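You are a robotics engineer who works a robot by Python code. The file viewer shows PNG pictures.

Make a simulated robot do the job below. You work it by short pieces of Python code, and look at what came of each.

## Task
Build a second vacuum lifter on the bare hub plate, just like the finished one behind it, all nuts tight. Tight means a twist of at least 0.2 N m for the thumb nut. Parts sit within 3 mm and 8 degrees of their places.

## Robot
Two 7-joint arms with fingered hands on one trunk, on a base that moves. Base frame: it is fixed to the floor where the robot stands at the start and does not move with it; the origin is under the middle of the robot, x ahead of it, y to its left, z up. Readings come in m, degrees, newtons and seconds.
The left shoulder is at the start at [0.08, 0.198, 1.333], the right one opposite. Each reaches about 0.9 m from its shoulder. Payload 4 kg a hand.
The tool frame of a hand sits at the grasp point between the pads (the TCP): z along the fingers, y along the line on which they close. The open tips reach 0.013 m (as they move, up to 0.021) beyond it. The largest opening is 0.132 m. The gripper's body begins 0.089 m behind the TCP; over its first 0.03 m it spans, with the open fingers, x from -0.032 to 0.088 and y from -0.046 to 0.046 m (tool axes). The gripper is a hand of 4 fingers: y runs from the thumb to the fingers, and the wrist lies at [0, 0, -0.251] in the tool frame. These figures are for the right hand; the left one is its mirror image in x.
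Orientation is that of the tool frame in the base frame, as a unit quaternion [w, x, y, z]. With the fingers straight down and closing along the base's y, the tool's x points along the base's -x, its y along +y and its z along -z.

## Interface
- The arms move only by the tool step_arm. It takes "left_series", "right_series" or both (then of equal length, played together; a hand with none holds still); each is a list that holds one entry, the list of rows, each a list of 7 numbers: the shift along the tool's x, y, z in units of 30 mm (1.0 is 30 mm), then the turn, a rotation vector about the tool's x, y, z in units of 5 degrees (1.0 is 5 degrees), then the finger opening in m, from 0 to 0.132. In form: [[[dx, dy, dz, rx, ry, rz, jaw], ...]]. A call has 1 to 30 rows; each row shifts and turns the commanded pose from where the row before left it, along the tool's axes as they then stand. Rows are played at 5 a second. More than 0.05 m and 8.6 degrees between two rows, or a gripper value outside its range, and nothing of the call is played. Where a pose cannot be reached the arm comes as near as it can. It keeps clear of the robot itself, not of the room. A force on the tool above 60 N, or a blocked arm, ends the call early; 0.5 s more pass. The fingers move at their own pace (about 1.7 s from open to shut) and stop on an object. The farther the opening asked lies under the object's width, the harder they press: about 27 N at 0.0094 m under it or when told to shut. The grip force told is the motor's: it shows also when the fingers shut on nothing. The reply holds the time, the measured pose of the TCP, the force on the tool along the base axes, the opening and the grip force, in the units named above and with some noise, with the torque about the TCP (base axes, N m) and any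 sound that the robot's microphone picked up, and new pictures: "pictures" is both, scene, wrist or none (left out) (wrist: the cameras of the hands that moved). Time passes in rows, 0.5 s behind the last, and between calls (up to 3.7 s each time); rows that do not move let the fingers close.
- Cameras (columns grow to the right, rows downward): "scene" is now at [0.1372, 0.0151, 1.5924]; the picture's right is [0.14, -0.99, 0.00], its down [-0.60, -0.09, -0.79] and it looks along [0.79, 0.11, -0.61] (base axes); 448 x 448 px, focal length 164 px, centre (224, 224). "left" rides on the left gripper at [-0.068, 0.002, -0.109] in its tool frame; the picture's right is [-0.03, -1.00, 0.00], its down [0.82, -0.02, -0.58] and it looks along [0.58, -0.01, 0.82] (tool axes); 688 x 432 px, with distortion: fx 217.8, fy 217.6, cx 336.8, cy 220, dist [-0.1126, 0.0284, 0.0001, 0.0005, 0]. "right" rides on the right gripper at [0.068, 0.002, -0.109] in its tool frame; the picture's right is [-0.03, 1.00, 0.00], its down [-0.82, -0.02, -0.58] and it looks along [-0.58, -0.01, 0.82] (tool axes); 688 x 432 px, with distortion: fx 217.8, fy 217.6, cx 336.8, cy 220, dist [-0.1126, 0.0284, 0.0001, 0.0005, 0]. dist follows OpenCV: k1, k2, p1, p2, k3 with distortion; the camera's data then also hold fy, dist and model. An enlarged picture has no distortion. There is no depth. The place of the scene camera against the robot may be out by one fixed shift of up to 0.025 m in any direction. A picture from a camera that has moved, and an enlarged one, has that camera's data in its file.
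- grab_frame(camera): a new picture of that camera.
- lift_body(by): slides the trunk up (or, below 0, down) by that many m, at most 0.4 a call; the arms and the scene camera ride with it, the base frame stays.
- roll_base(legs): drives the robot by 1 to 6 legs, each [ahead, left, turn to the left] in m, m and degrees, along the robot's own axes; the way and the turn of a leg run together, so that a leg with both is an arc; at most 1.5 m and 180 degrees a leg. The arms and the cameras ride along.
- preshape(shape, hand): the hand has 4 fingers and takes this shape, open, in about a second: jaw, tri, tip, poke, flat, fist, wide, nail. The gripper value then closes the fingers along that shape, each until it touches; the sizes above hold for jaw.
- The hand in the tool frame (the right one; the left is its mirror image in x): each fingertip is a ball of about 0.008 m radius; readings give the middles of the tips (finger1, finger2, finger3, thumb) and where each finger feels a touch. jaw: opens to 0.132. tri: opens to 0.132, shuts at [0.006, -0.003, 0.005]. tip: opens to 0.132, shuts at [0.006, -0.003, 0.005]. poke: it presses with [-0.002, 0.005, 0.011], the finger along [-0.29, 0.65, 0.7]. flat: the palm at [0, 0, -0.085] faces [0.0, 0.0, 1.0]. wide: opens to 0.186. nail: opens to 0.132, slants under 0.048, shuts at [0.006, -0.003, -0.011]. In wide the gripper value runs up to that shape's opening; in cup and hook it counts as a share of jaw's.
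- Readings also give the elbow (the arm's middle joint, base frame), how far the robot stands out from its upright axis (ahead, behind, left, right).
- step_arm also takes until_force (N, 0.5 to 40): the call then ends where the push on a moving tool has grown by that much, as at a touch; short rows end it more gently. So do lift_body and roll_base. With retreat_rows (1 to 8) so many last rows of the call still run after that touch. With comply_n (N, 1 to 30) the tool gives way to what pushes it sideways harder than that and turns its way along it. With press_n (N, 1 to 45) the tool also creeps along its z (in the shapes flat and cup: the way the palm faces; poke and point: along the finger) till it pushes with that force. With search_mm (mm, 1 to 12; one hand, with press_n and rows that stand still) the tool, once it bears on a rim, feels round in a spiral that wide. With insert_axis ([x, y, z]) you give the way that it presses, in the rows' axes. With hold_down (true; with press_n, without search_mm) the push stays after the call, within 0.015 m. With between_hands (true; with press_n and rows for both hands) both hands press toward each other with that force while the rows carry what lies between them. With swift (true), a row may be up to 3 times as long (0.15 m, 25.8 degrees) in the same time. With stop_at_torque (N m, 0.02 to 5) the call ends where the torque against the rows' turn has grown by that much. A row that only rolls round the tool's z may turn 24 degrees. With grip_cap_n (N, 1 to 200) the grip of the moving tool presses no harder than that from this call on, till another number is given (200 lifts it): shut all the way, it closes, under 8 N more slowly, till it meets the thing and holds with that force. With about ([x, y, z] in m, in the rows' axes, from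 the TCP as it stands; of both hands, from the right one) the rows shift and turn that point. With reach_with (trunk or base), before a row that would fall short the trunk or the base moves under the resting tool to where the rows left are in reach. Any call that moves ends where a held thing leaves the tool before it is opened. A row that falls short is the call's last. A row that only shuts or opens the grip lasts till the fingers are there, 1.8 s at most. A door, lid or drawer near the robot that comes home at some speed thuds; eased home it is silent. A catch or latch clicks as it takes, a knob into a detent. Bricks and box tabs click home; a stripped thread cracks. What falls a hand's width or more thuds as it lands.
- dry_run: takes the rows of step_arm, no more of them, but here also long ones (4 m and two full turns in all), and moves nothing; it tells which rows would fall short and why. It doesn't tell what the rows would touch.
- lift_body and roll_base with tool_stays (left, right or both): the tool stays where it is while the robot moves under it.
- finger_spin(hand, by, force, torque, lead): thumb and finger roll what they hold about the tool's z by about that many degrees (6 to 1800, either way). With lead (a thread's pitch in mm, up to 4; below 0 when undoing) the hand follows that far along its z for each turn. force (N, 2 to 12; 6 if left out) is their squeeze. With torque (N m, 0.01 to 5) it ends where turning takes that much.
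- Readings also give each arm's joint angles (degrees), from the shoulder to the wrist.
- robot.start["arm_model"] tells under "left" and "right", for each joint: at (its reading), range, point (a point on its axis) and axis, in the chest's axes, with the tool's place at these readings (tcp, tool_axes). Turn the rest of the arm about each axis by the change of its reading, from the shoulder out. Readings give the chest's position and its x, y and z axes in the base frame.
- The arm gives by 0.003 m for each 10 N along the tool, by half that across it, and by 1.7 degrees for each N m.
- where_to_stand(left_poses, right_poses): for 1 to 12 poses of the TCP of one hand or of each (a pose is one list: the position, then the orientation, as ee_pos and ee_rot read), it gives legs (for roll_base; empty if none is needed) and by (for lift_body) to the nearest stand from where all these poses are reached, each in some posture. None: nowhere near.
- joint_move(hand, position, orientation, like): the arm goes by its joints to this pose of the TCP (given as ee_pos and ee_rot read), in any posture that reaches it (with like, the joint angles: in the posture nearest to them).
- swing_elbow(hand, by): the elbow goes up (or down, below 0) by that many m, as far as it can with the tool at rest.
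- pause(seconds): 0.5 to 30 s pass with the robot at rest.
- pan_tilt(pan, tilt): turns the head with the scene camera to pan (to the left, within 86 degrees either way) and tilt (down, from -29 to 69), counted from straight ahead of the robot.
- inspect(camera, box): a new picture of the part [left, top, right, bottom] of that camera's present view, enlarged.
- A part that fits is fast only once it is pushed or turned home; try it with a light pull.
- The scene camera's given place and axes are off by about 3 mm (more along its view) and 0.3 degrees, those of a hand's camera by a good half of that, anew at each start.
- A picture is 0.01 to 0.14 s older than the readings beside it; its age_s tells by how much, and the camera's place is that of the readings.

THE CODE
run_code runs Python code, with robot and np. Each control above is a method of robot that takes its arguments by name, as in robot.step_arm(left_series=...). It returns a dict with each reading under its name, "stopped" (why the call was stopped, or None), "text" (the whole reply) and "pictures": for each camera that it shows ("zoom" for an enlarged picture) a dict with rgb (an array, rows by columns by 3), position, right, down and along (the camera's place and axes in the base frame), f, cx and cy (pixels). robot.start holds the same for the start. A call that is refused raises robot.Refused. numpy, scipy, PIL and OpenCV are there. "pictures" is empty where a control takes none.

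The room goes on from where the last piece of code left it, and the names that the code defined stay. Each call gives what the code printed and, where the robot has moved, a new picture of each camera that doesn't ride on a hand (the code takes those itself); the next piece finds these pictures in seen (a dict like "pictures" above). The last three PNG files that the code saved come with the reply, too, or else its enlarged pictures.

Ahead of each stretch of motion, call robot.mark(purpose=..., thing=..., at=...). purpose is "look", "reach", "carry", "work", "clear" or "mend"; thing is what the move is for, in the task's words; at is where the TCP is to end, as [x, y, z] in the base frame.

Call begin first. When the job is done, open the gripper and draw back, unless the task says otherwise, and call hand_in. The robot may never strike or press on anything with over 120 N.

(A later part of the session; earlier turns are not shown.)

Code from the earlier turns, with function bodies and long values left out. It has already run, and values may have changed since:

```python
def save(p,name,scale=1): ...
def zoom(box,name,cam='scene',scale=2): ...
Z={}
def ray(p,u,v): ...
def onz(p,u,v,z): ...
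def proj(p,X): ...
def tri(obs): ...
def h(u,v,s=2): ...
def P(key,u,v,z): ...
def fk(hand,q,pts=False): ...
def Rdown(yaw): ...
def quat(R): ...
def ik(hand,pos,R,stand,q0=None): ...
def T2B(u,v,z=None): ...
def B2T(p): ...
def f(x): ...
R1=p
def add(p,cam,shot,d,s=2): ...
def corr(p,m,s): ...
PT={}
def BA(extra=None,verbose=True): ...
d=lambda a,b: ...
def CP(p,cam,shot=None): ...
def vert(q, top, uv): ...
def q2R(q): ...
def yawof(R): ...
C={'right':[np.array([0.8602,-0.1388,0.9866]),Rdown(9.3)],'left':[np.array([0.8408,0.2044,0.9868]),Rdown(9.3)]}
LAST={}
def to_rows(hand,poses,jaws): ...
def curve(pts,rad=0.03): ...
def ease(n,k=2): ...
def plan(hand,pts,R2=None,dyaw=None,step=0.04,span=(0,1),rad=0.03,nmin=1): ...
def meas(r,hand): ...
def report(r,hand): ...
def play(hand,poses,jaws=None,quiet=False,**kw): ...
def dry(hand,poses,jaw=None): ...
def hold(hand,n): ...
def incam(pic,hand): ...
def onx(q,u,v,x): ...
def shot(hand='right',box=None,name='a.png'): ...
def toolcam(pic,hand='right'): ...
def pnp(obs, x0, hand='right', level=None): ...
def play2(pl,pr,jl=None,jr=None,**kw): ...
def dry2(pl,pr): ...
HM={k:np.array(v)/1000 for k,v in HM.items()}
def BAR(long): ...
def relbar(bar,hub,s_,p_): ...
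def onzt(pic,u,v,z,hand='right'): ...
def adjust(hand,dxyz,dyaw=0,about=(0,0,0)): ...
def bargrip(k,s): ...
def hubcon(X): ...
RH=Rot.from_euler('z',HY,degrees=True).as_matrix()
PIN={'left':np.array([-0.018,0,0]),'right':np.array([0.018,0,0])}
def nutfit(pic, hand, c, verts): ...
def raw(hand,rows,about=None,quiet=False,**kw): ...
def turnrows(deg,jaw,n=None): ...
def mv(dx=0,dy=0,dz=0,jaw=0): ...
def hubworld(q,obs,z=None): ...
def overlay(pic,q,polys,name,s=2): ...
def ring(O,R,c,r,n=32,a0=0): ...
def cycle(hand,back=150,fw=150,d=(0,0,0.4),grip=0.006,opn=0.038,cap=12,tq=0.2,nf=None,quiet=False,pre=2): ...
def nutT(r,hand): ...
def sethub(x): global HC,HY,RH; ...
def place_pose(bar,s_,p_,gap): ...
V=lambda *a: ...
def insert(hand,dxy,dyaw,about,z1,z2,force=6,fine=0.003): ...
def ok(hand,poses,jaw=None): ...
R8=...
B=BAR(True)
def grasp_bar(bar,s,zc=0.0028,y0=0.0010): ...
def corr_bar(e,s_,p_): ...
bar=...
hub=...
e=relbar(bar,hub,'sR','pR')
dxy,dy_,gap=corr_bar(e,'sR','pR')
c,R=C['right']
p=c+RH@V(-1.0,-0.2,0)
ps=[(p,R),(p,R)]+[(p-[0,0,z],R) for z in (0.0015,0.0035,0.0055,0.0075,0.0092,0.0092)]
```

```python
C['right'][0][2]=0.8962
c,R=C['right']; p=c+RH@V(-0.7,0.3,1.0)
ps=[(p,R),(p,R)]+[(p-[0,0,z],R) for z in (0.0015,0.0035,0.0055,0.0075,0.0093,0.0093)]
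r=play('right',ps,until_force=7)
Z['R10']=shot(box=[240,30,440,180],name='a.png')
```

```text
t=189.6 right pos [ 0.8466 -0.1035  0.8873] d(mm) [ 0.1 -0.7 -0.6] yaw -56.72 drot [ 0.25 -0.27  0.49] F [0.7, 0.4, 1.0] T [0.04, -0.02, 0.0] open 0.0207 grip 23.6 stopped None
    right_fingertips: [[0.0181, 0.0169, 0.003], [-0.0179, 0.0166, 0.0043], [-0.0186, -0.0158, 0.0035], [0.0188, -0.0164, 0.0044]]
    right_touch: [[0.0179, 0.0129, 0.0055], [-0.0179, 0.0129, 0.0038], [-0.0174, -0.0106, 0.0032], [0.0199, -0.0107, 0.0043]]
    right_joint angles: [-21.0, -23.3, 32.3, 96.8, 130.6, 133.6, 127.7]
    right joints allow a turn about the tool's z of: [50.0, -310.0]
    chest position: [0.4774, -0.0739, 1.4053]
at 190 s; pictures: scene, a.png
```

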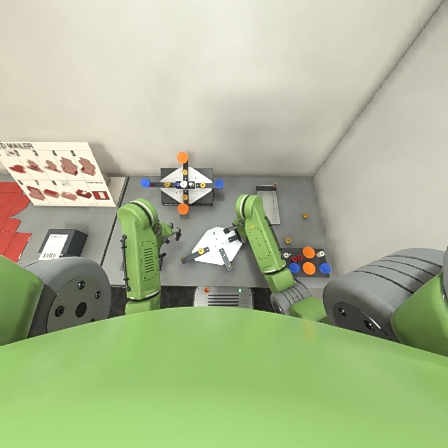

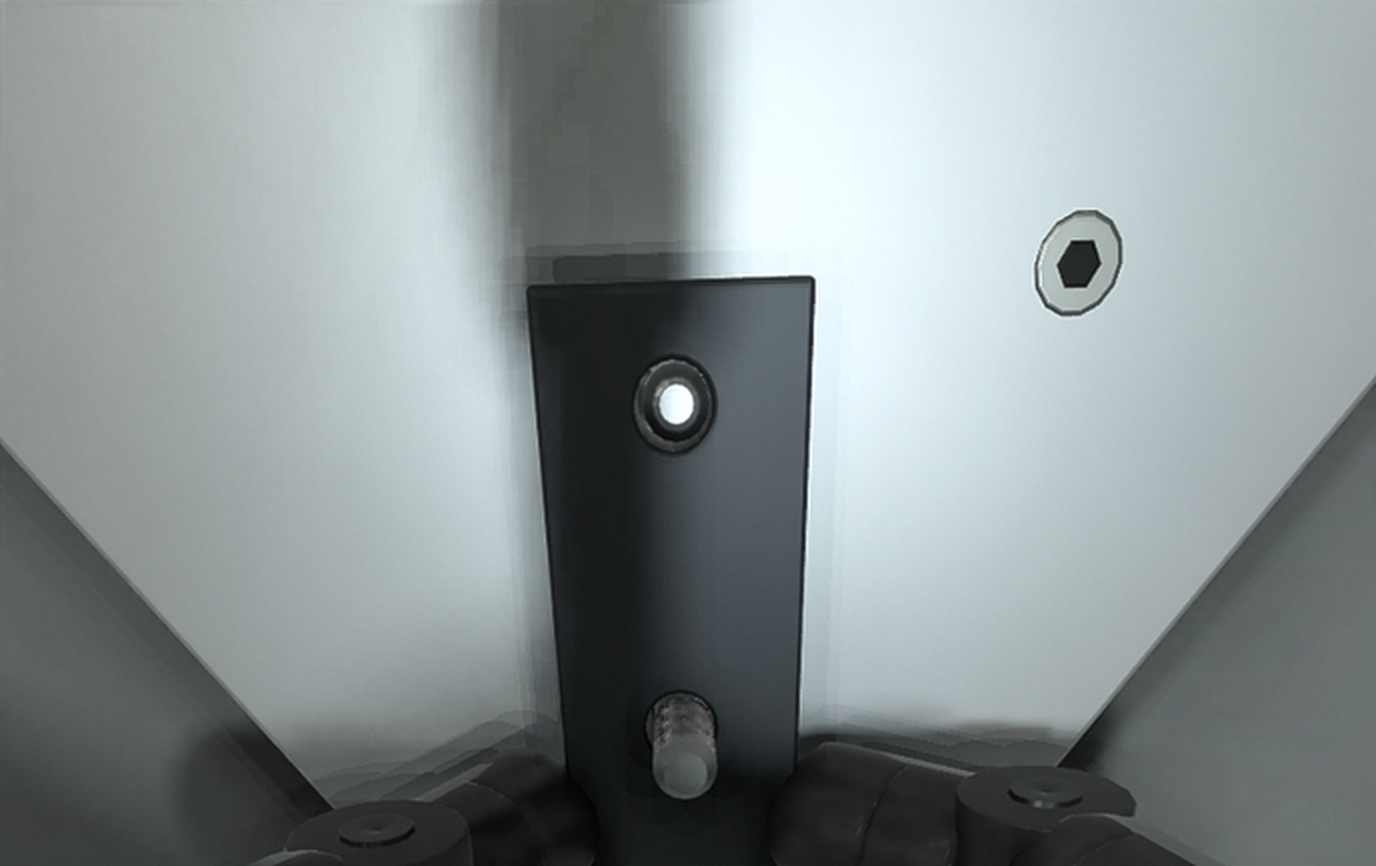

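```python
G,ang=bargrip('a1',0.050); Gr=np.r_[G[:2],0.945]; Rr=Rdown(ang); print(ang)
c=C['right'][0]
ps=plan('right',[np.r_[c[:2],0.965],Gr+[0,0,0.025],Gr],Rr,span=(0.2,0.9),rad=0.03,step=0.035); print(len(ps))
if ok('right',ps):
    robot.mark(purpose='clear',thing='long arm',at=[float(c[0]),float(c[1]),0.96])
    r=play('right',hold('right',2),0.040,quiet=True)
    robot.mark(purpose='reach',thing='short arm',at=[float(G[0]),float(G[1]),0.895])
    r=play('right',ps+[ps[-1]],[0.04]*6+[0.034]*(len(ps)-5))
    Z['R11']=shot(box=[240,70,440,260],name='a.png')
```

```text
-80.7497473579441
13
t=194.6 right pos [ 1.1234 -0.2062  0.9449] d(mm) [-1.6 -1.1 -0.1] yaw -80.76 drot [ 0.06  0.25 -0.01] F [-0.5, -1.0, -0.5] T [0.02, 0.01, 0.0] open 0.0339 grip 0.0 stopped None
    right_fingertips: [[0.018, 0.0252, 0.0052], [-0.0178, 0.0252, 0.0045], [-0.0183, -0.0244, 0.0051], [0.0188, -0.0248, 0.0054]]
    right_joint angles: [3.9, 29.8, 17.2, 53.5, 136.0, 125.5, 131.9]
    right joints allow a turn about the tool's z of: [40.0, -310.0]
    chest position: [0.4788, -0.0728, 1.4107]
at 195 s; pictures: scene, a.png
```

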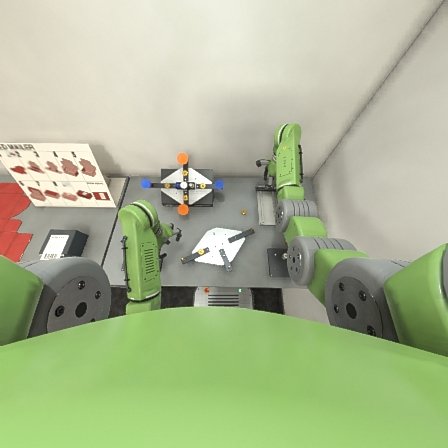

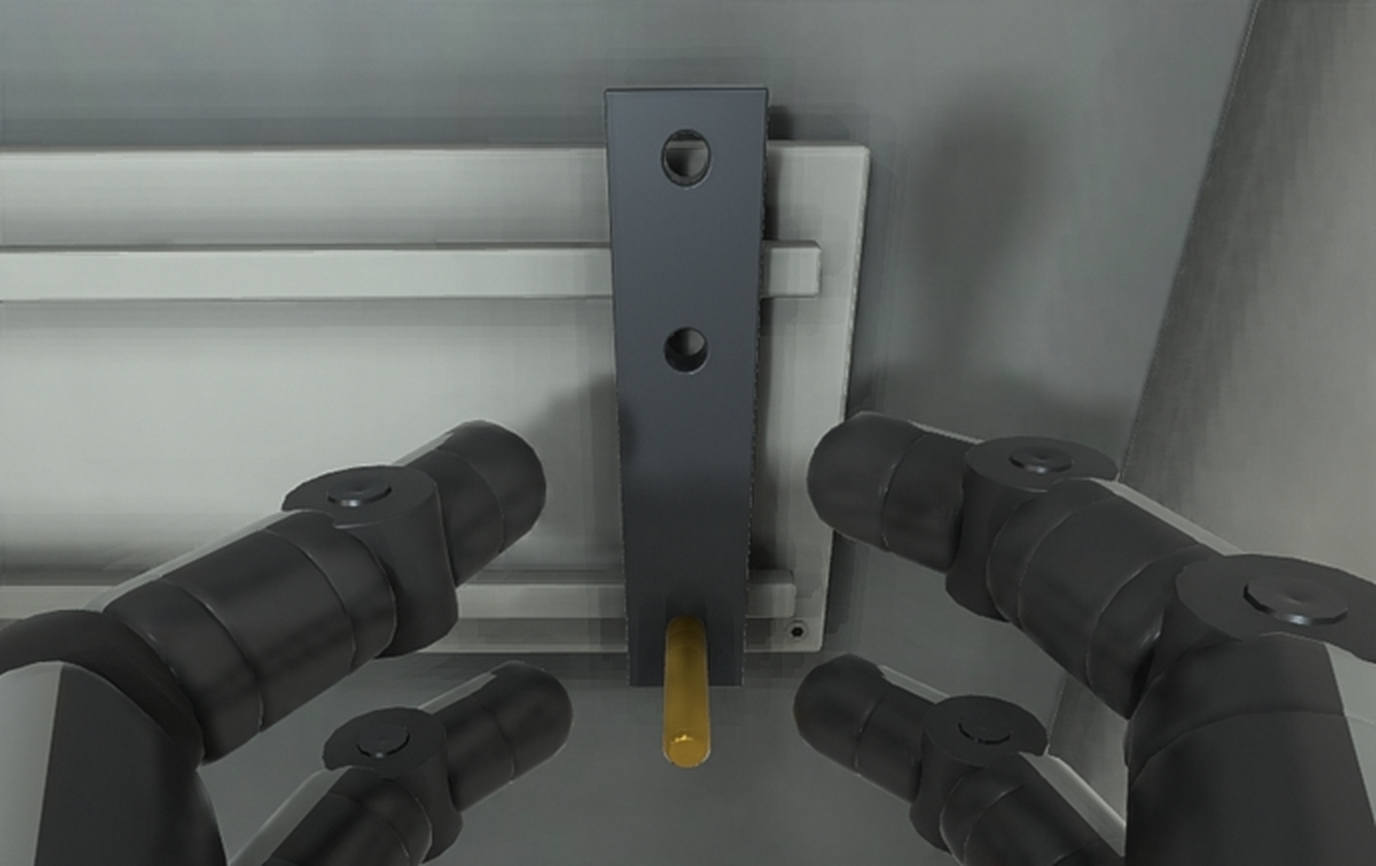

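```python
B=BAR(False); pic=Z['R11']
bar=pnp([(pic,B['h1'],686,157),(pic,B['h2'],686,350),(pic,B['t'],687,751),(pic,B['iR'],605,89),(pic,B['iL'],768,88),(pic,B['oR'],631,686),(pic,B['oL'],742,686)],[0.05,0,0.052,0],level=0.002)
print('wall at y',onzt(pic,1190,230,bar[0][2]+0.03))
p,R=grasp_bar(bar,0.050,zc=0.0030); print(p-C['right'][0],yawof(R))
ps=plan('right',[p+[0,0,0.03],p],R,span=(0,0.5),step=0.012)
if ok('right',ps):
    r=play('right',ps+[ps[-1]]*2,until_force=4)
    if not r['stopped']: r=play('right',hold('right',2),0.0,grip_cap_n=24)
    Z['g1']=shot(box=[240,70,440,310],name='a.png')
```

```text
pnp [50.66  3.12 51.9 ] yaw,tilt [-1.01 -0.02  0.  ] rms 0.55
wall at y [0.034  0.0966 0.0819]
[ 0.0011  0.0009 -0.0489] -81.75973001191767
t=197.9 right pos [ 1.1264 -0.2035  0.8953] d(mm) [ 0.3  0.7 -0.8] yaw -81.56 drot [ 0.25 -0.06  0.2 ] F [0.6, 0.6, 0.5] T [-0.04, -0.02, -0.01] open 0.0339 grip 0.1 stopped None
    right_mean force: [-0.21, -0.04, -0.23]
    right_fingertips: [[0.018, 0.0252, 0.0052], [-0.0178, 0.0252, 0.0045], [-0.0183, -0.0244, 0.0051], [0.0188, -0.0248, 0.0054]]
    right_joint angles: [3.7, 33.3, 9.6, 49.4, 143.3, 112.6, 140.3]
    right joints allow a turn about the tool's z of: [30.0, -320.0]
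    chest position: [0.4792, -0.0729, 1.4107]
t=199.0 right pos [ 1.1265 -0.2035  0.8949] d(mm) [ 0.4  0.7 -1.2] yaw -81.56 drot [0.16 0.01 0.2 ] F [0.2, 1.0, -0.1] T [0.01, 0.0, -0.04] open 0.0206 grip 23.7 stopped None
    right_mean force: [-0.15, -0.06, 0.3]
    right_fingertips: [[0.0181, 0.0174, 0.0048], [-0.0187, 0.0163, 0.0043], [-0.0191, -0.0167, 0.0048], [0.0195, -0.0168, 0.0054]]
    right_touch: [[0.0181, 0.0117, 0.0046], [-0.0176, 0.0115, 0.0048], [-0.0178, -0.0124, 0.0053], [0.0193, -0.0117, 0.0052]]
    right_joint angles: [3.7, 33.4, 9.5, 49.3, 143.4, 112.5, 140.3]
    right joints allow a turn about the tool's z of: [30.0, -320.0]
    chest position: [0.4793, -0.0729, 1.4107]
at 199 s; pictures: scene, a.png
```

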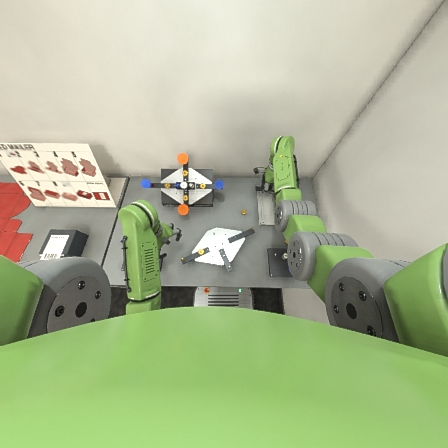

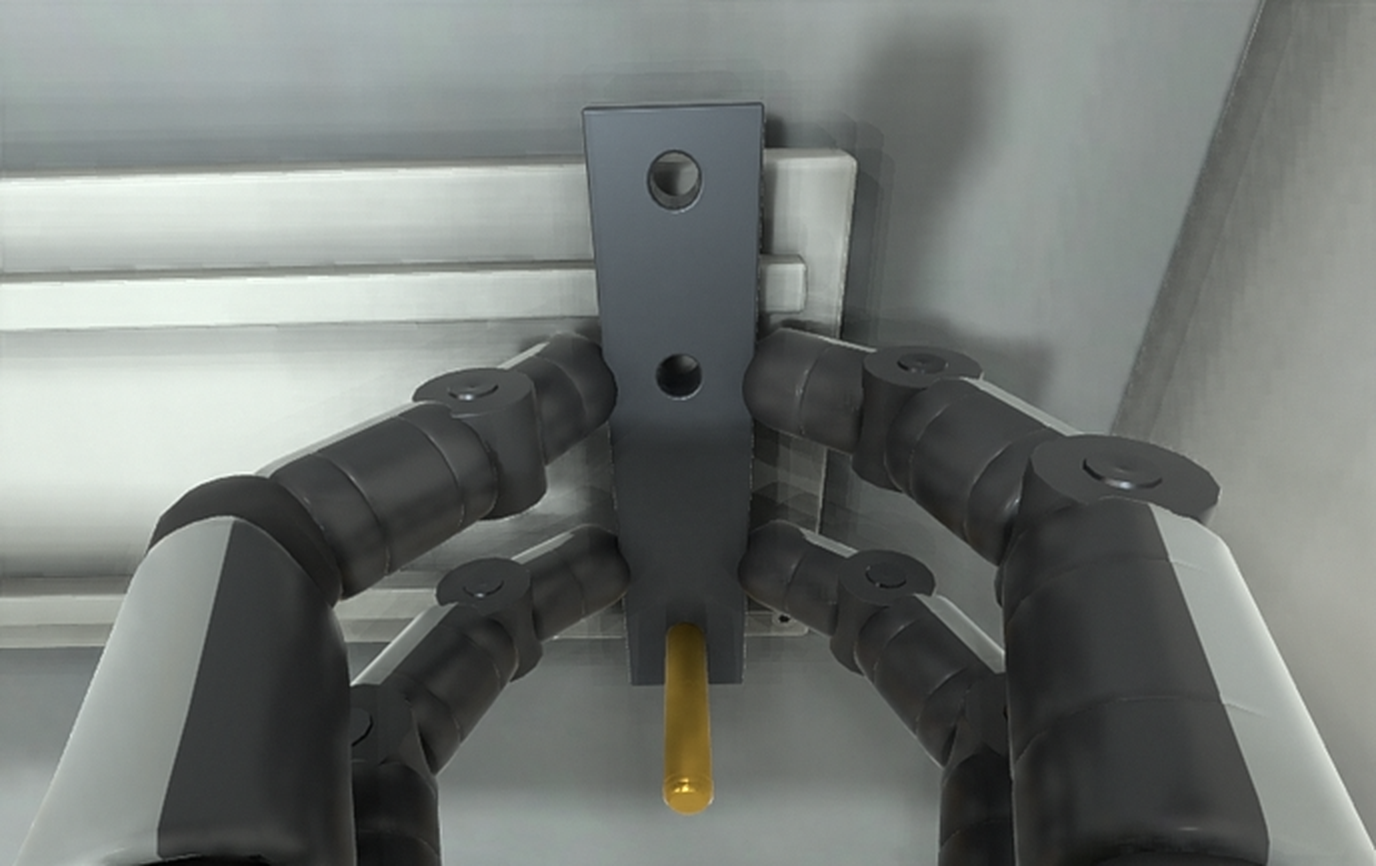

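```python
print('model right cup',tri([(CP(Z['ref'],'scene','S0'),*h(746,362)),(CP(Z['ref1'],'scene','S1'),*h(771,456))]))
pic=Z['g1']
bar=pnp([(pic,B['h1'],675,181),(pic,B['h2'],679,376),(pic,B['t'],689,796),(pic,B['iR'],582,108),(pic,B['iL'],764,102),(pic,B['oR'],632,685),(pic,B['oL'],742,684)],[0.05,0,0.003,0],level=0.002)
C['right'][0]=np.array([1.1264,-0.2036,0.8953])
G,Rr=place_pose(bar,'sB','pB',0.005); print(G,yawof(Rr))
c=C['right'][0]
ps=plan('right',[np.r_[c[:2],0.965],[0.94,-0.13,0.965],np.r_[G[:2],0.96],G],Rr,span=(0.1,0.88),rad=0.04,step=0.035); print(len(ps))
if ok('right',ps):
    robot.mark(purpose='carry',thing='short arm',at=[float(G[0]),float(G[1]),0.888])
    r=play('right',ps+[ps[-1]]*2)
    Z['R9a']=shot(box=[305,80,375,132],name='a.png'); Z['R9']=shot(box=[160,0,510,140],name='b.png'); Z['R9d']=shot(box=[240,140,440,310],name='c.png')
```

```text
model right cup (array([1.025 , 0.0273, 1.0054]), [0.00015744696567565353, 0.00015744696567569105])
pnp [48.78  0.93  3.02] yaw,tilt [ 0.08  0.01 -0.03] rms 0.41
[0.8514 0.0334 0.9145] 33.02759972429552
20
t=204.0 right pos [0.8496 0.032  0.9147] d(mm) [-1.8 -1.4  0.2] yaw 33.46 drot [0.   0.   0.44] F [0.0, -0.3, -0.8] T [0.04, 0.03, 0.0] open 0.0206 grip 24.2 stopped None
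    right_mean force: [0.08, 0.13, -0.83]
    right_fingertips: [[0.0181, 0.0174, 0.0048], [-0.0187, 0.0163, 0.0043], [-0.0184, -0.0173, 0.0037], [0.0194, -0.0162, 0.0044]]
    right_touch: [[0.0185, 0.012, 0.0049], [-0.0177, 0.0122, 0.004], [-0.0182, -0.0118, 0.0041], [0.0183, -0.0114, 0.0045]]
    right_joint angles: [-38.3, -11.3, 42.4, 74.8, 130.2, 134.2, 54.3]
    right joints allow a turn about the tool's z of: [120.0, -240.0]
    chest position: [0.4784, -0.0734, 1.4069]
at 204 s; pictures: scene, a.png, b.png, c.png
```

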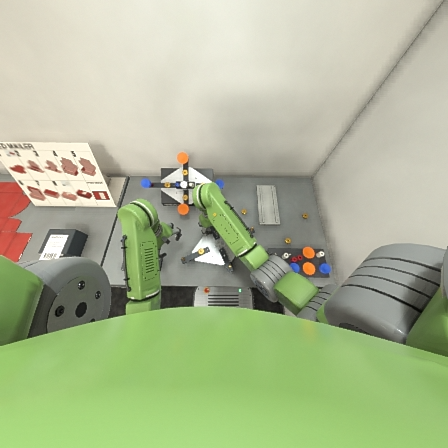

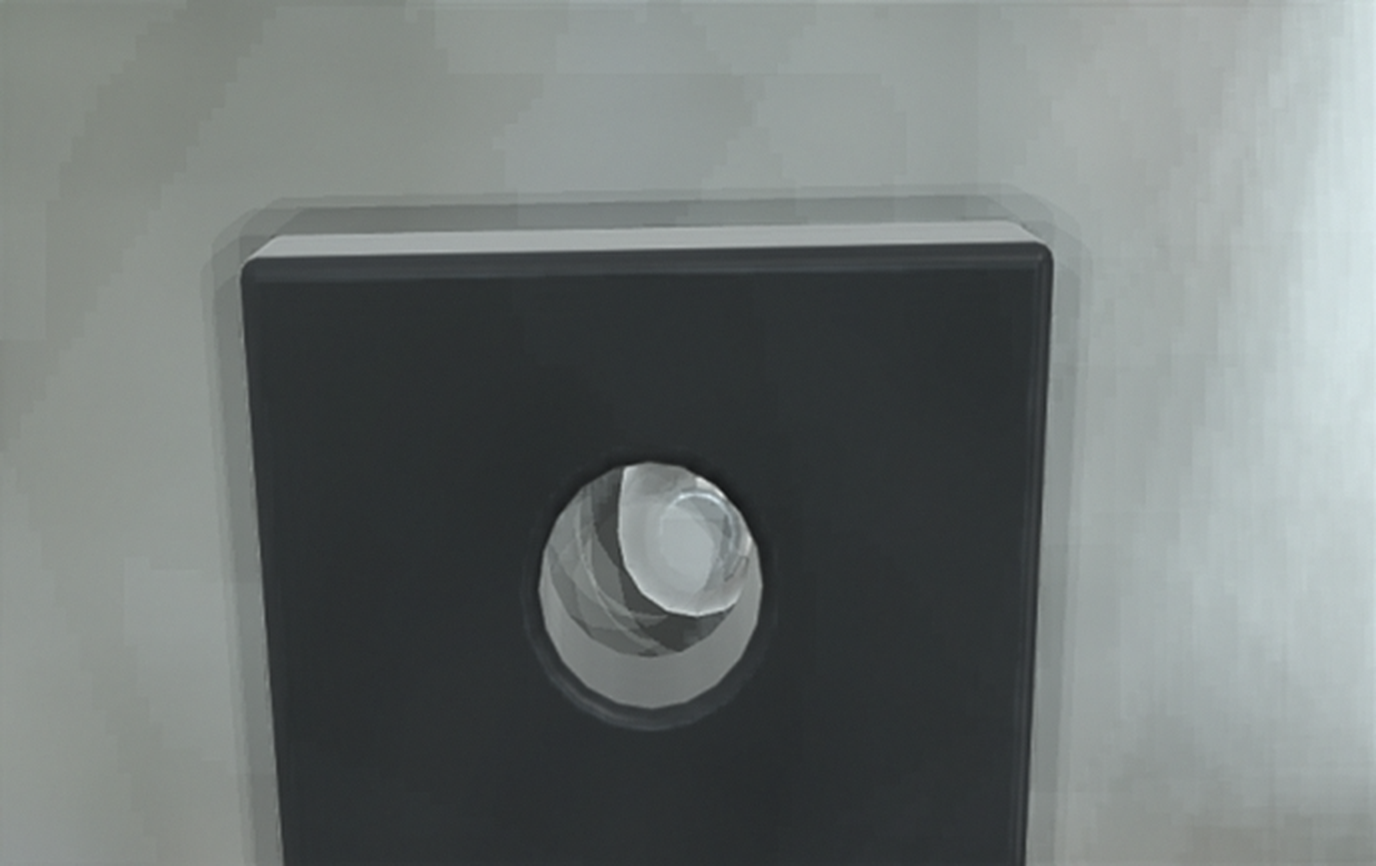

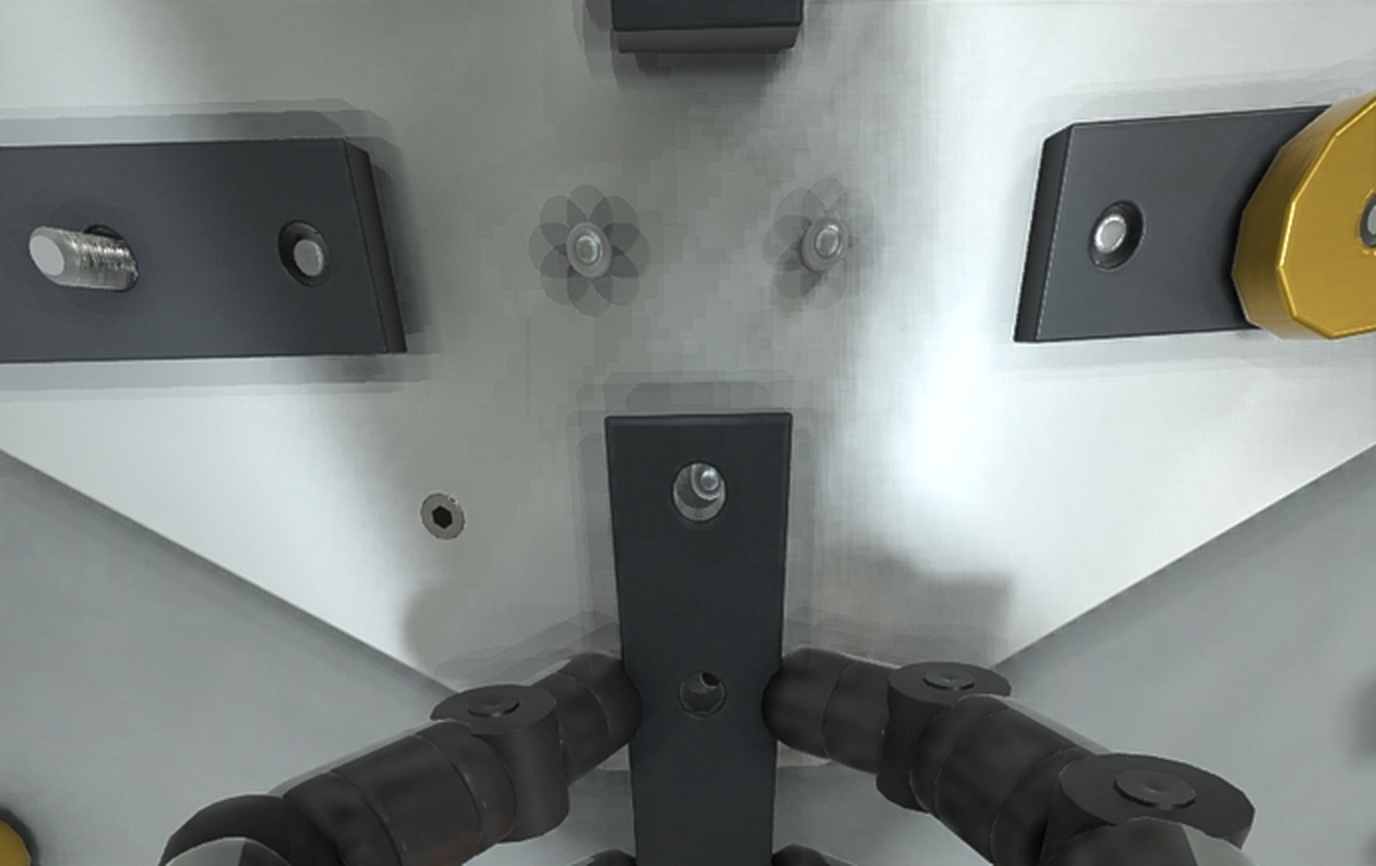

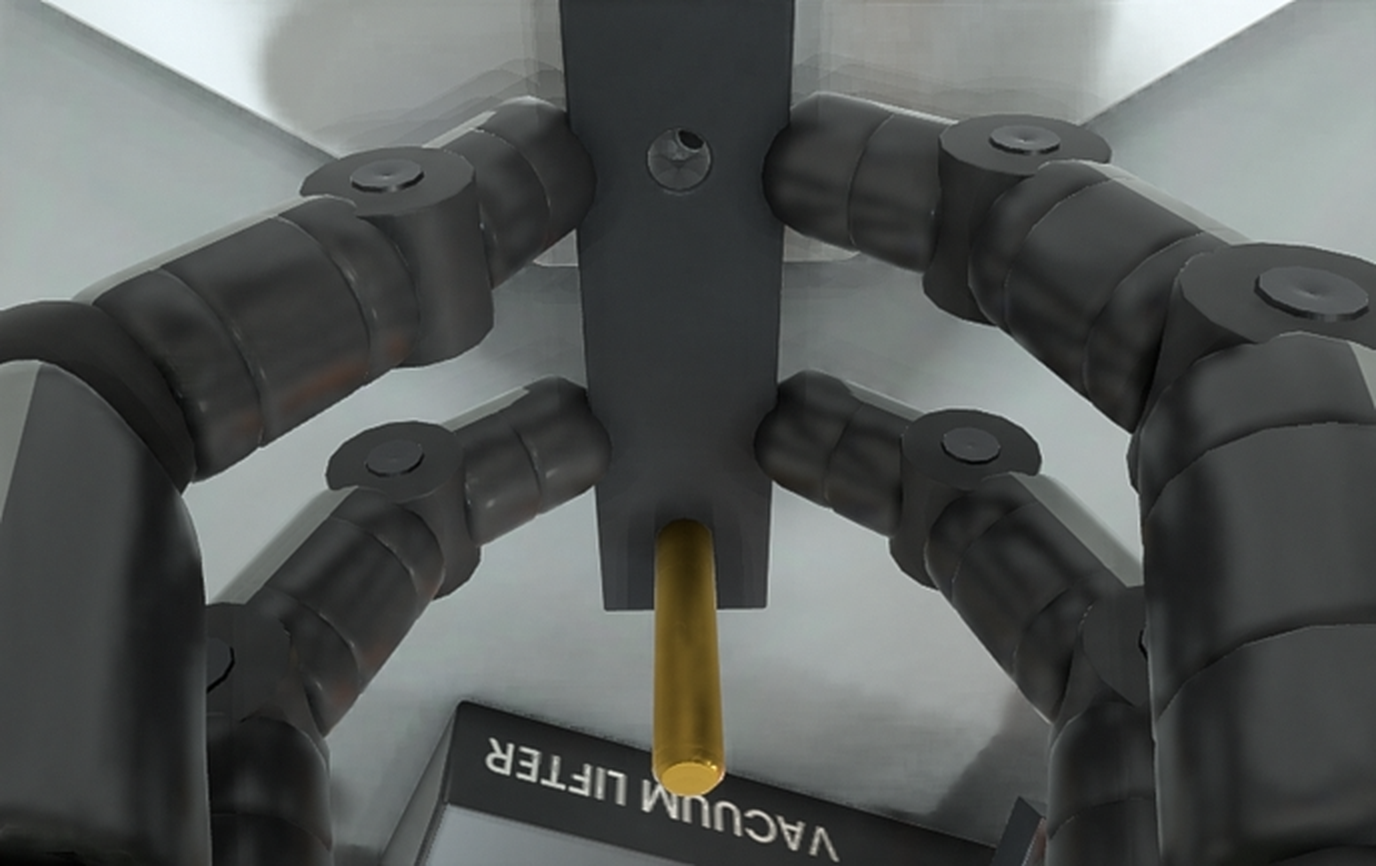

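```python
bar=pnp([(Z['R9a'],B['h1'],650,587),(Z['R9d'],B['h2'],679,160),(Z['R9a'],B['iR'],240,258),(Z['R9a'],B['iL'],1054,241),(Z['R9d'],B['t'],690,778),(Z['R9d'],B['oR'],604,609),(Z['R9d'],B['oL'],767,607)],[0.05,0,0.003,0],level=0.005)
hub=pnp([(Z['R9'],HM[k],*uv) for k,uv in dict(cR=(588,247),cL=(827,241),pR=(309,258),pL=(1110,233),sR=(46,256),scrB=(443,516)).items()]+[(Z['R9a'],HM['pB'],697,540)],[0.08,0,0.04,0],level=0.003)
e=relbar(bar,hub,'sB','pB'); dxy,dy_,gap=corr_bar(e,'sB','pB'); print(dxy,dy_,gap)
r=insert('right',dxy*0.75,dy_,bar[0]+bar[1]@B['h2'],gap-0.0025,gap+0.0105)
Z['R10a']=shot(box=[305,85,375,129],name='a.png'); Z['R10b']=shot(box=[305,146,375,190],name='b.png'); Z['R10c']=shot(box=[200,0,480,140],name='c.png')
```

```text
pnp [48.73  1.58  2.79] yaw,tilt [-0.4   0.12 -0.64] rms 1.25
pnp [76.08  3.38 39.22] yaw,tilt [-0.08  0.03 -0.  ] rms 0.67
h2 bottom minus sB top (hub frame, mm) [-2.55 -1.95  5.74]
h1 bottom minus pB top (hub frame, mm) [-2.54 -1.79 19.32]
bar axes in hub frame [[ 0.9999 -0.0055  0.0112]
 [ 0.0055  1.     -0.0015]
 [-0.0112  0.0016  0.9999]]
[0.0011 0.003  0.    ] 0.3160658018759258 0.005735841221608126
t=205.8 right pos [0.8513 0.0341 0.8983] d(mm) [-0.8 -1.6 -0. ] yaw 33.46 drot [0.   0.   0.12] F [-0.2, 1.6, -0.5] T [0.04, 0.01, -0.01] open 0.0207 grip 23.9 stopped None
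    right_fingertips: [[0.0181, 0.0174, 0.0048], [-0.0187, 0.0163, 0.0043], [-0.0184, -0.0173, 0.0037], [0.0189, -0.0164, 0.0036]]
    right_touch: [[0.0183, 0.0116, 0.0053], [-0.0172, 0.0122, 0.0036], [-0.0183, -0.0123, 0.0034], [0.0189, -0.0123, 0.0046]]
    right_joint angles: [-38.4, -9.7, 39.4, 74.1, 132.7, 130.5, 56.8]
    right joints allow a turn about the tool's z of: [120.0, -240.0]
    chest position: [0.4782, -0.0732, 1.4069]
at 206 s; pictures: scene, a.png, b.png, c.png
```

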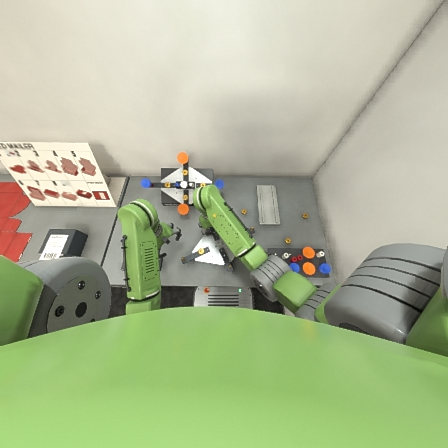

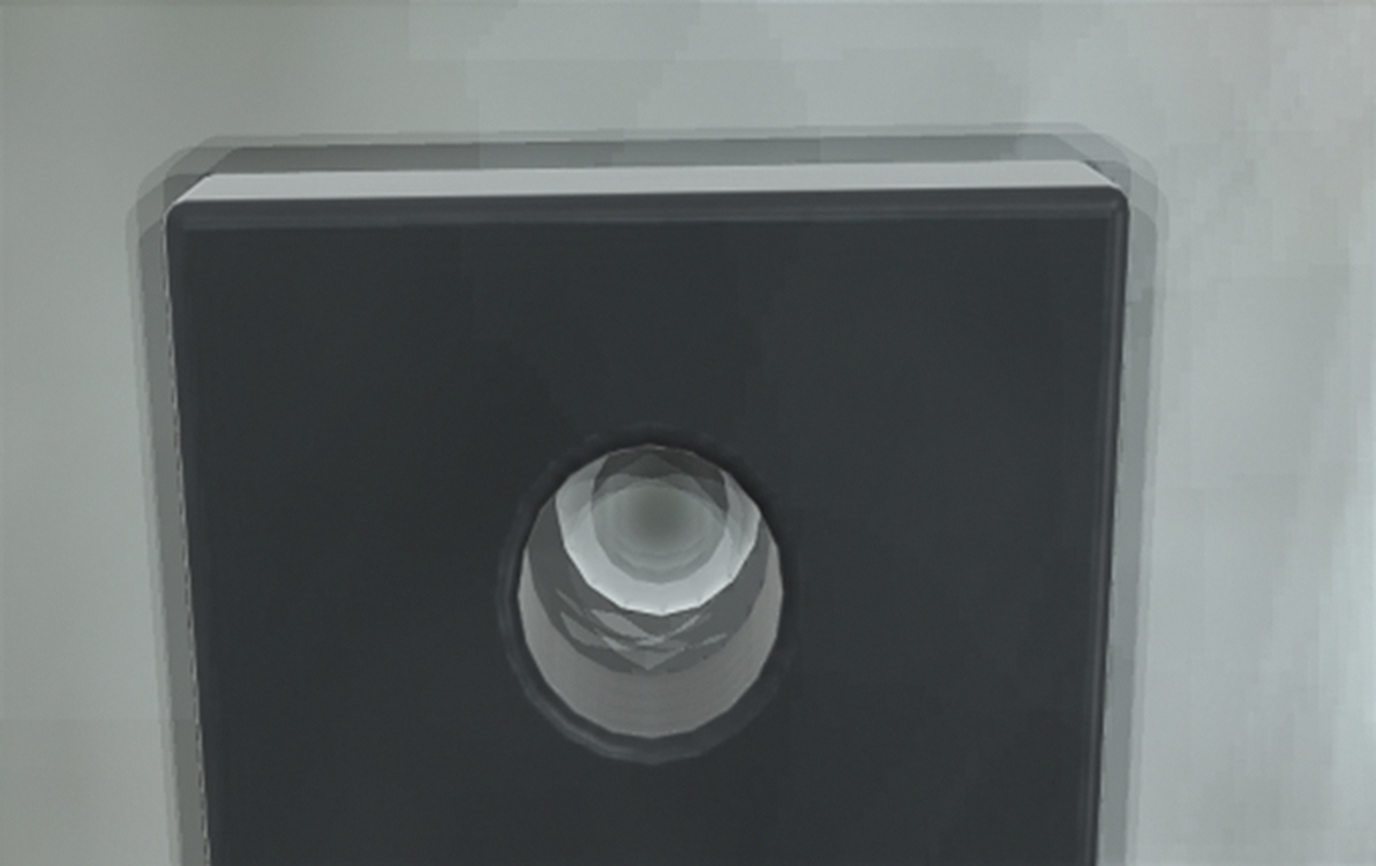

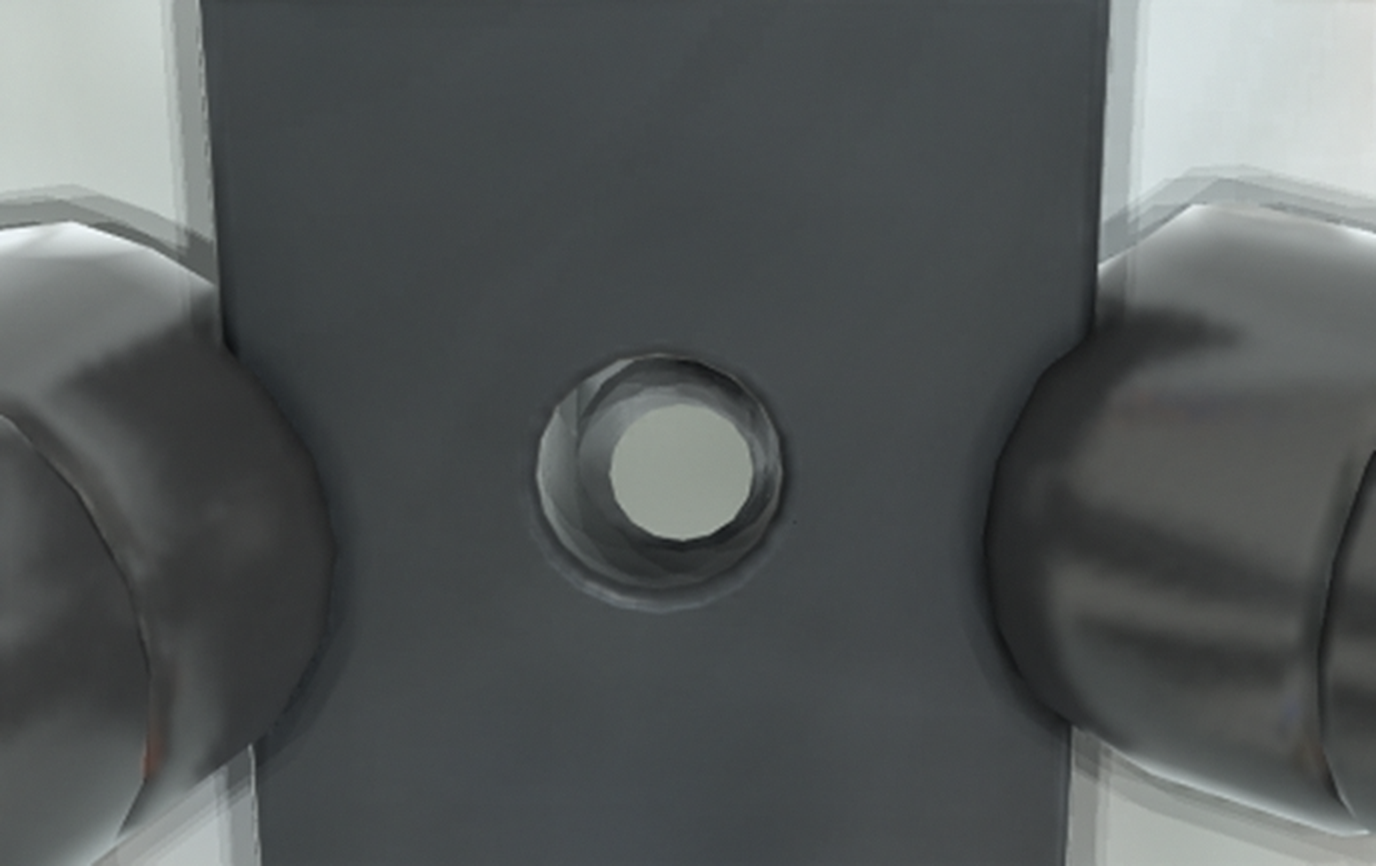

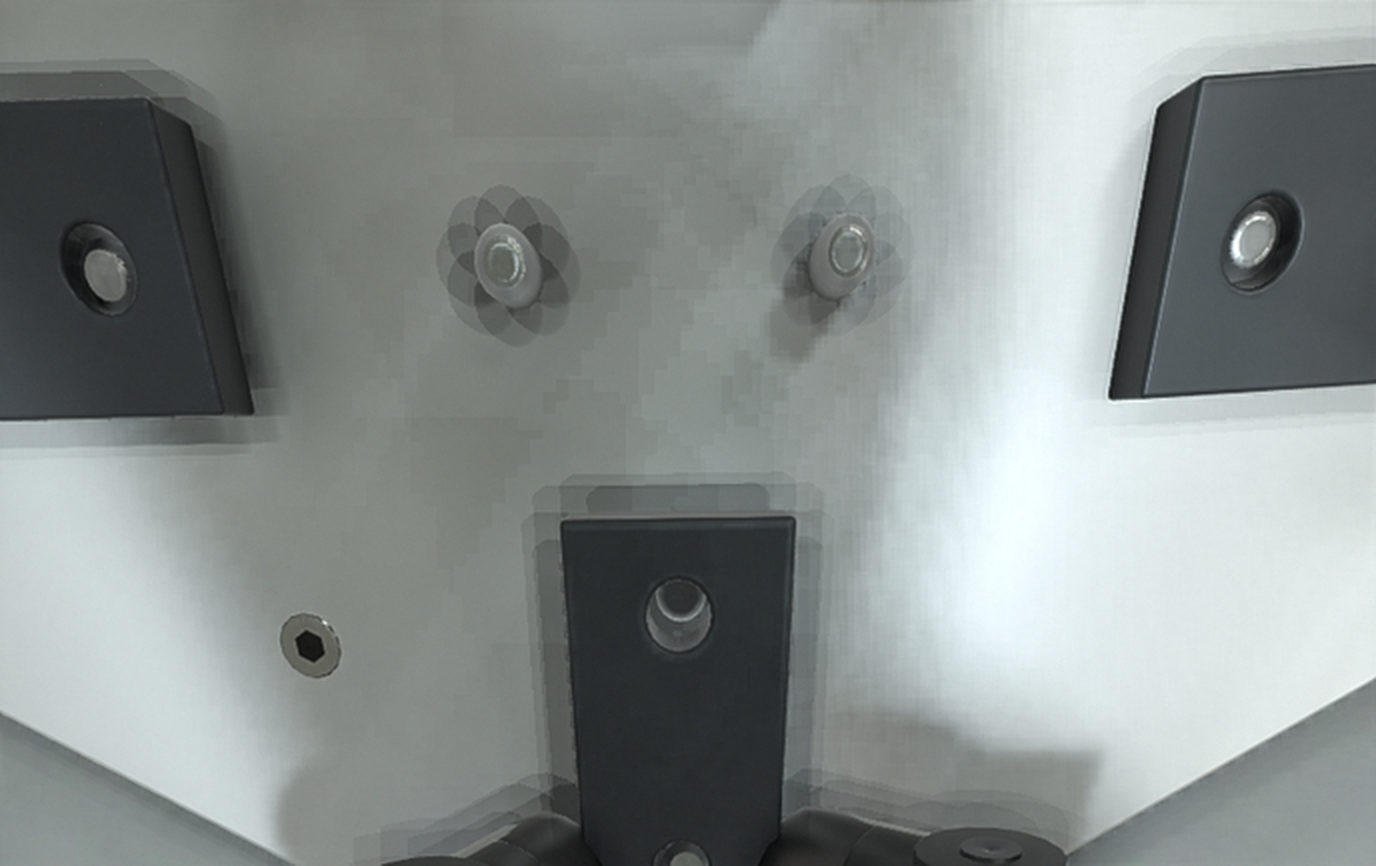

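```python
bar=pnp([(Z['R10a'],B['h1'],651,593),(Z['R10b'],B['h2'],660,476),(Z['R10a'],B['iR'],166,202),(Z['R10a'],B['iL'],1130,185),(Z['R9d'],B['t'],690,778),(Z['R9d'],B['oR'],604,609),(Z['R9d'],B['oL'],767,607)],[0.05,0,0.003,0],level=0.005)
c_=Z['R10c']
hub=pnp([(Z['R10a'],HM['pB'],659,507),(Z['R10b'],HM['sB'],681,472),(c_,HM['scrB'],310,646),(c_,HM['cR'],503,262),(c_,HM['cL'],847,251),(c_,HM['pR'],105,275),(c_,HM['pL'],1254,236)],[0.08,0,0.02,0],level=0.002)
e=relbar(bar,hub,'sB','pB'); dxy,dy_,gap=corr_bar(e,'sB','pB'); print(RH.T@dxy,dy_,gap, RH.T@np.array(LAST['r']['right_ft_force']))
```

```text
pnp [48.68  1.77  3.09] yaw,tilt [-0.58  0.17 -0.77] rms 1.37
pnp [78.95  2.03 24.48] yaw,tilt [ 0.02 -0.02  0.  ] rms 0.54
h2 bottom minus sB top (hub frame, mm) [ 0.38 -0.58 -9.23]
h1 bottom minus pB top (hub frame, mm) [ 0.39 -0.29  4.29]
bar axes in hub frame [[ 0.9999 -0.0105  0.0134]
 [ 0.0105  0.9999 -0.0032]
 [-0.0134  0.0033  0.9999]]
[-0.0004  0.0006  0.    ] 0.5993483446242481 -0.009233919274934591 [ 0.7064  1.4495 -0.5   ]
at 206 s; pictures: none, as the robot has not moved
```

```python
p,R=adjust('right',RH@V(-0.3,1.1,-1.5),0.45,bar[0]+bar[1]@B['h2'])
ps=[(p,R),(p,R)]+[(p-[0,0,z],R) for z in (0.0015,0.0035,0.0055,0.0075,0.0093,0.0093)]
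r=play('right',ps,until_force=7)
Z['R10']=shot(box=[240,50,440,200],name='a.png')
```

```text
t=207.6 right pos [0.8499 0.0357 0.887 ] d(mm) [-1.3 -0.9 -0.5] yaw 33.97 drot [0.   0.   0.18] F [0.8, 0.7, 0.2] T [0.01, 0.0, 0.02] open 0.0207 grip 24.1 stopped None
    right_fingertips: [[0.0181, 0.0174, 0.0048], [-0.0187, 0.0163, 0.0043], [-0.0184, -0.0173, 0.0037], [0.0189, -0.0164, 0.0036]]
    right_touch: [[0.0175, 0.0124, 0.0045], [-0.0175, 0.0118, 0.0036], [-0.0184, -0.0117, 0.0042], [0.0186, -0.0113, 0.0047]]
    right_joint angles: [-38.5, -9.0, 37.4, 73.8, 134.5, 127.8, 58.2]
    right joints allow a turn about the tool's z of: [120.0, -240.0]
    chest position: [0.4783, -0.0733, 1.407]
at 208 s; pictures: scene, a.png
```

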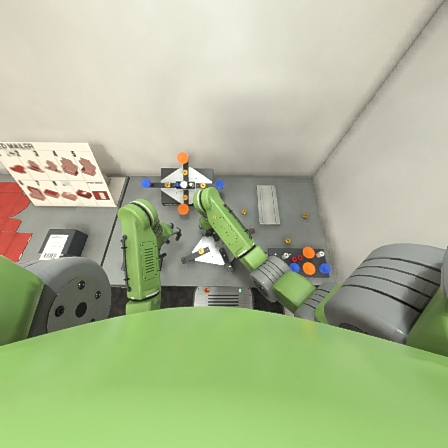

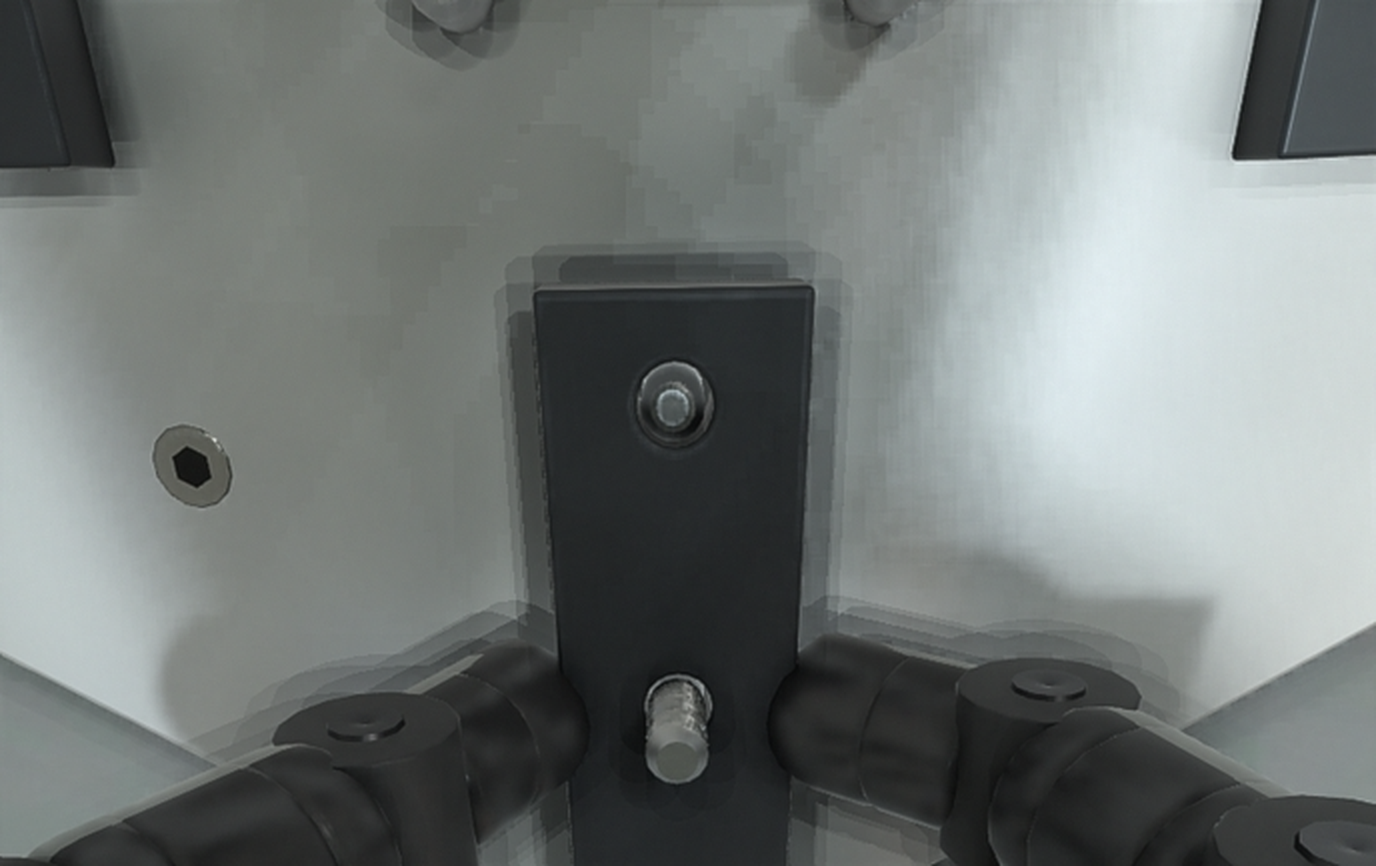

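```python
q=CP(R8,'right'); print('wall',B2T(onz(q,*h(545,642),0.863)),B2T(onz(q,*h(825,626),0.863)),'back',B2T(onz(q,*h(1090,10),0.863)),B2T(onz(q,*h(982,385),0.863)))
q=CP(R1,'right','R1'); print('wall',B2T(onz(q,*h(10,255),0.863)),B2T(onz(q,*h(280,570),0.863)))
PIN['right']=np.array([-0.018,0,0]); Rr=Rdown(75)
G=np.r_[PT['n2'][:2],0.8746+0.0021+0.036]-Rr@PIN['right']
c=C['right'][0]
ps=plan('right',[np.r_[c[:2],0.955],np.r_[G[:2],0.955],G],Rr,span=(0.25,0.85),rad=0.025,step=0.03); print(len(ps))
if ok('right',ps):
    robot.mark(purpose='clear',thing='short arm',at=[float(c[0]),float(c[1]),0.955])
    r=play('right',hold('right',2),0.040,quiet=True)
    robot.mark(purpose='reach',thing='thumb nut',at=[float(G[0]),float(G[1]),0.877])
    r=play('right',ps+[ps[-1]],0.040)
    Z['n2']=shot(box=[270,160,410,248],name='a.png'); Z['S11']=zoom([170,200,270,300],'b.png')
```

```text
wall [ 0.8872 -0.6153  0.863 ] [ 1.1153 -0.6185  0.863 ] back [ 1.1749 -0.267   0.863 ] [ 1.1777 -0.4086  0.863 ]
wall [ 0.8036 -0.6195  0.863 ] [ 1.0732 -0.6326  0.863 ]
12
t=212.2 right pos [ 0.9729 -0.1208  0.9104] d(mm) [-0.2 -1.4 -2.3] yaw 75.62 drot [-0.02 -0.16  0.62] F [-0.7, -0.7, 0.2] T [0.02, -0.02, -0.03] open 0.0386 grip 0.0 stopped None
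    right_fingertips: [[0.0184, 0.0296, 0.0066], [-0.0171, 0.0301, 0.005], [-0.018, -0.0283, 0.0066], [0.0181, -0.0276, 0.0055]]
    right_joint angles: [-10.1, -11.9, 51.2, 63.5, 133.7, 128.7, -12.3]
    right joints allow a turn about the tool's z of: [190.0, -170.0]
    chest position: [0.4775, -0.0736, 1.4022]
at 212 s; pictures: scene, a.png, b.png
```

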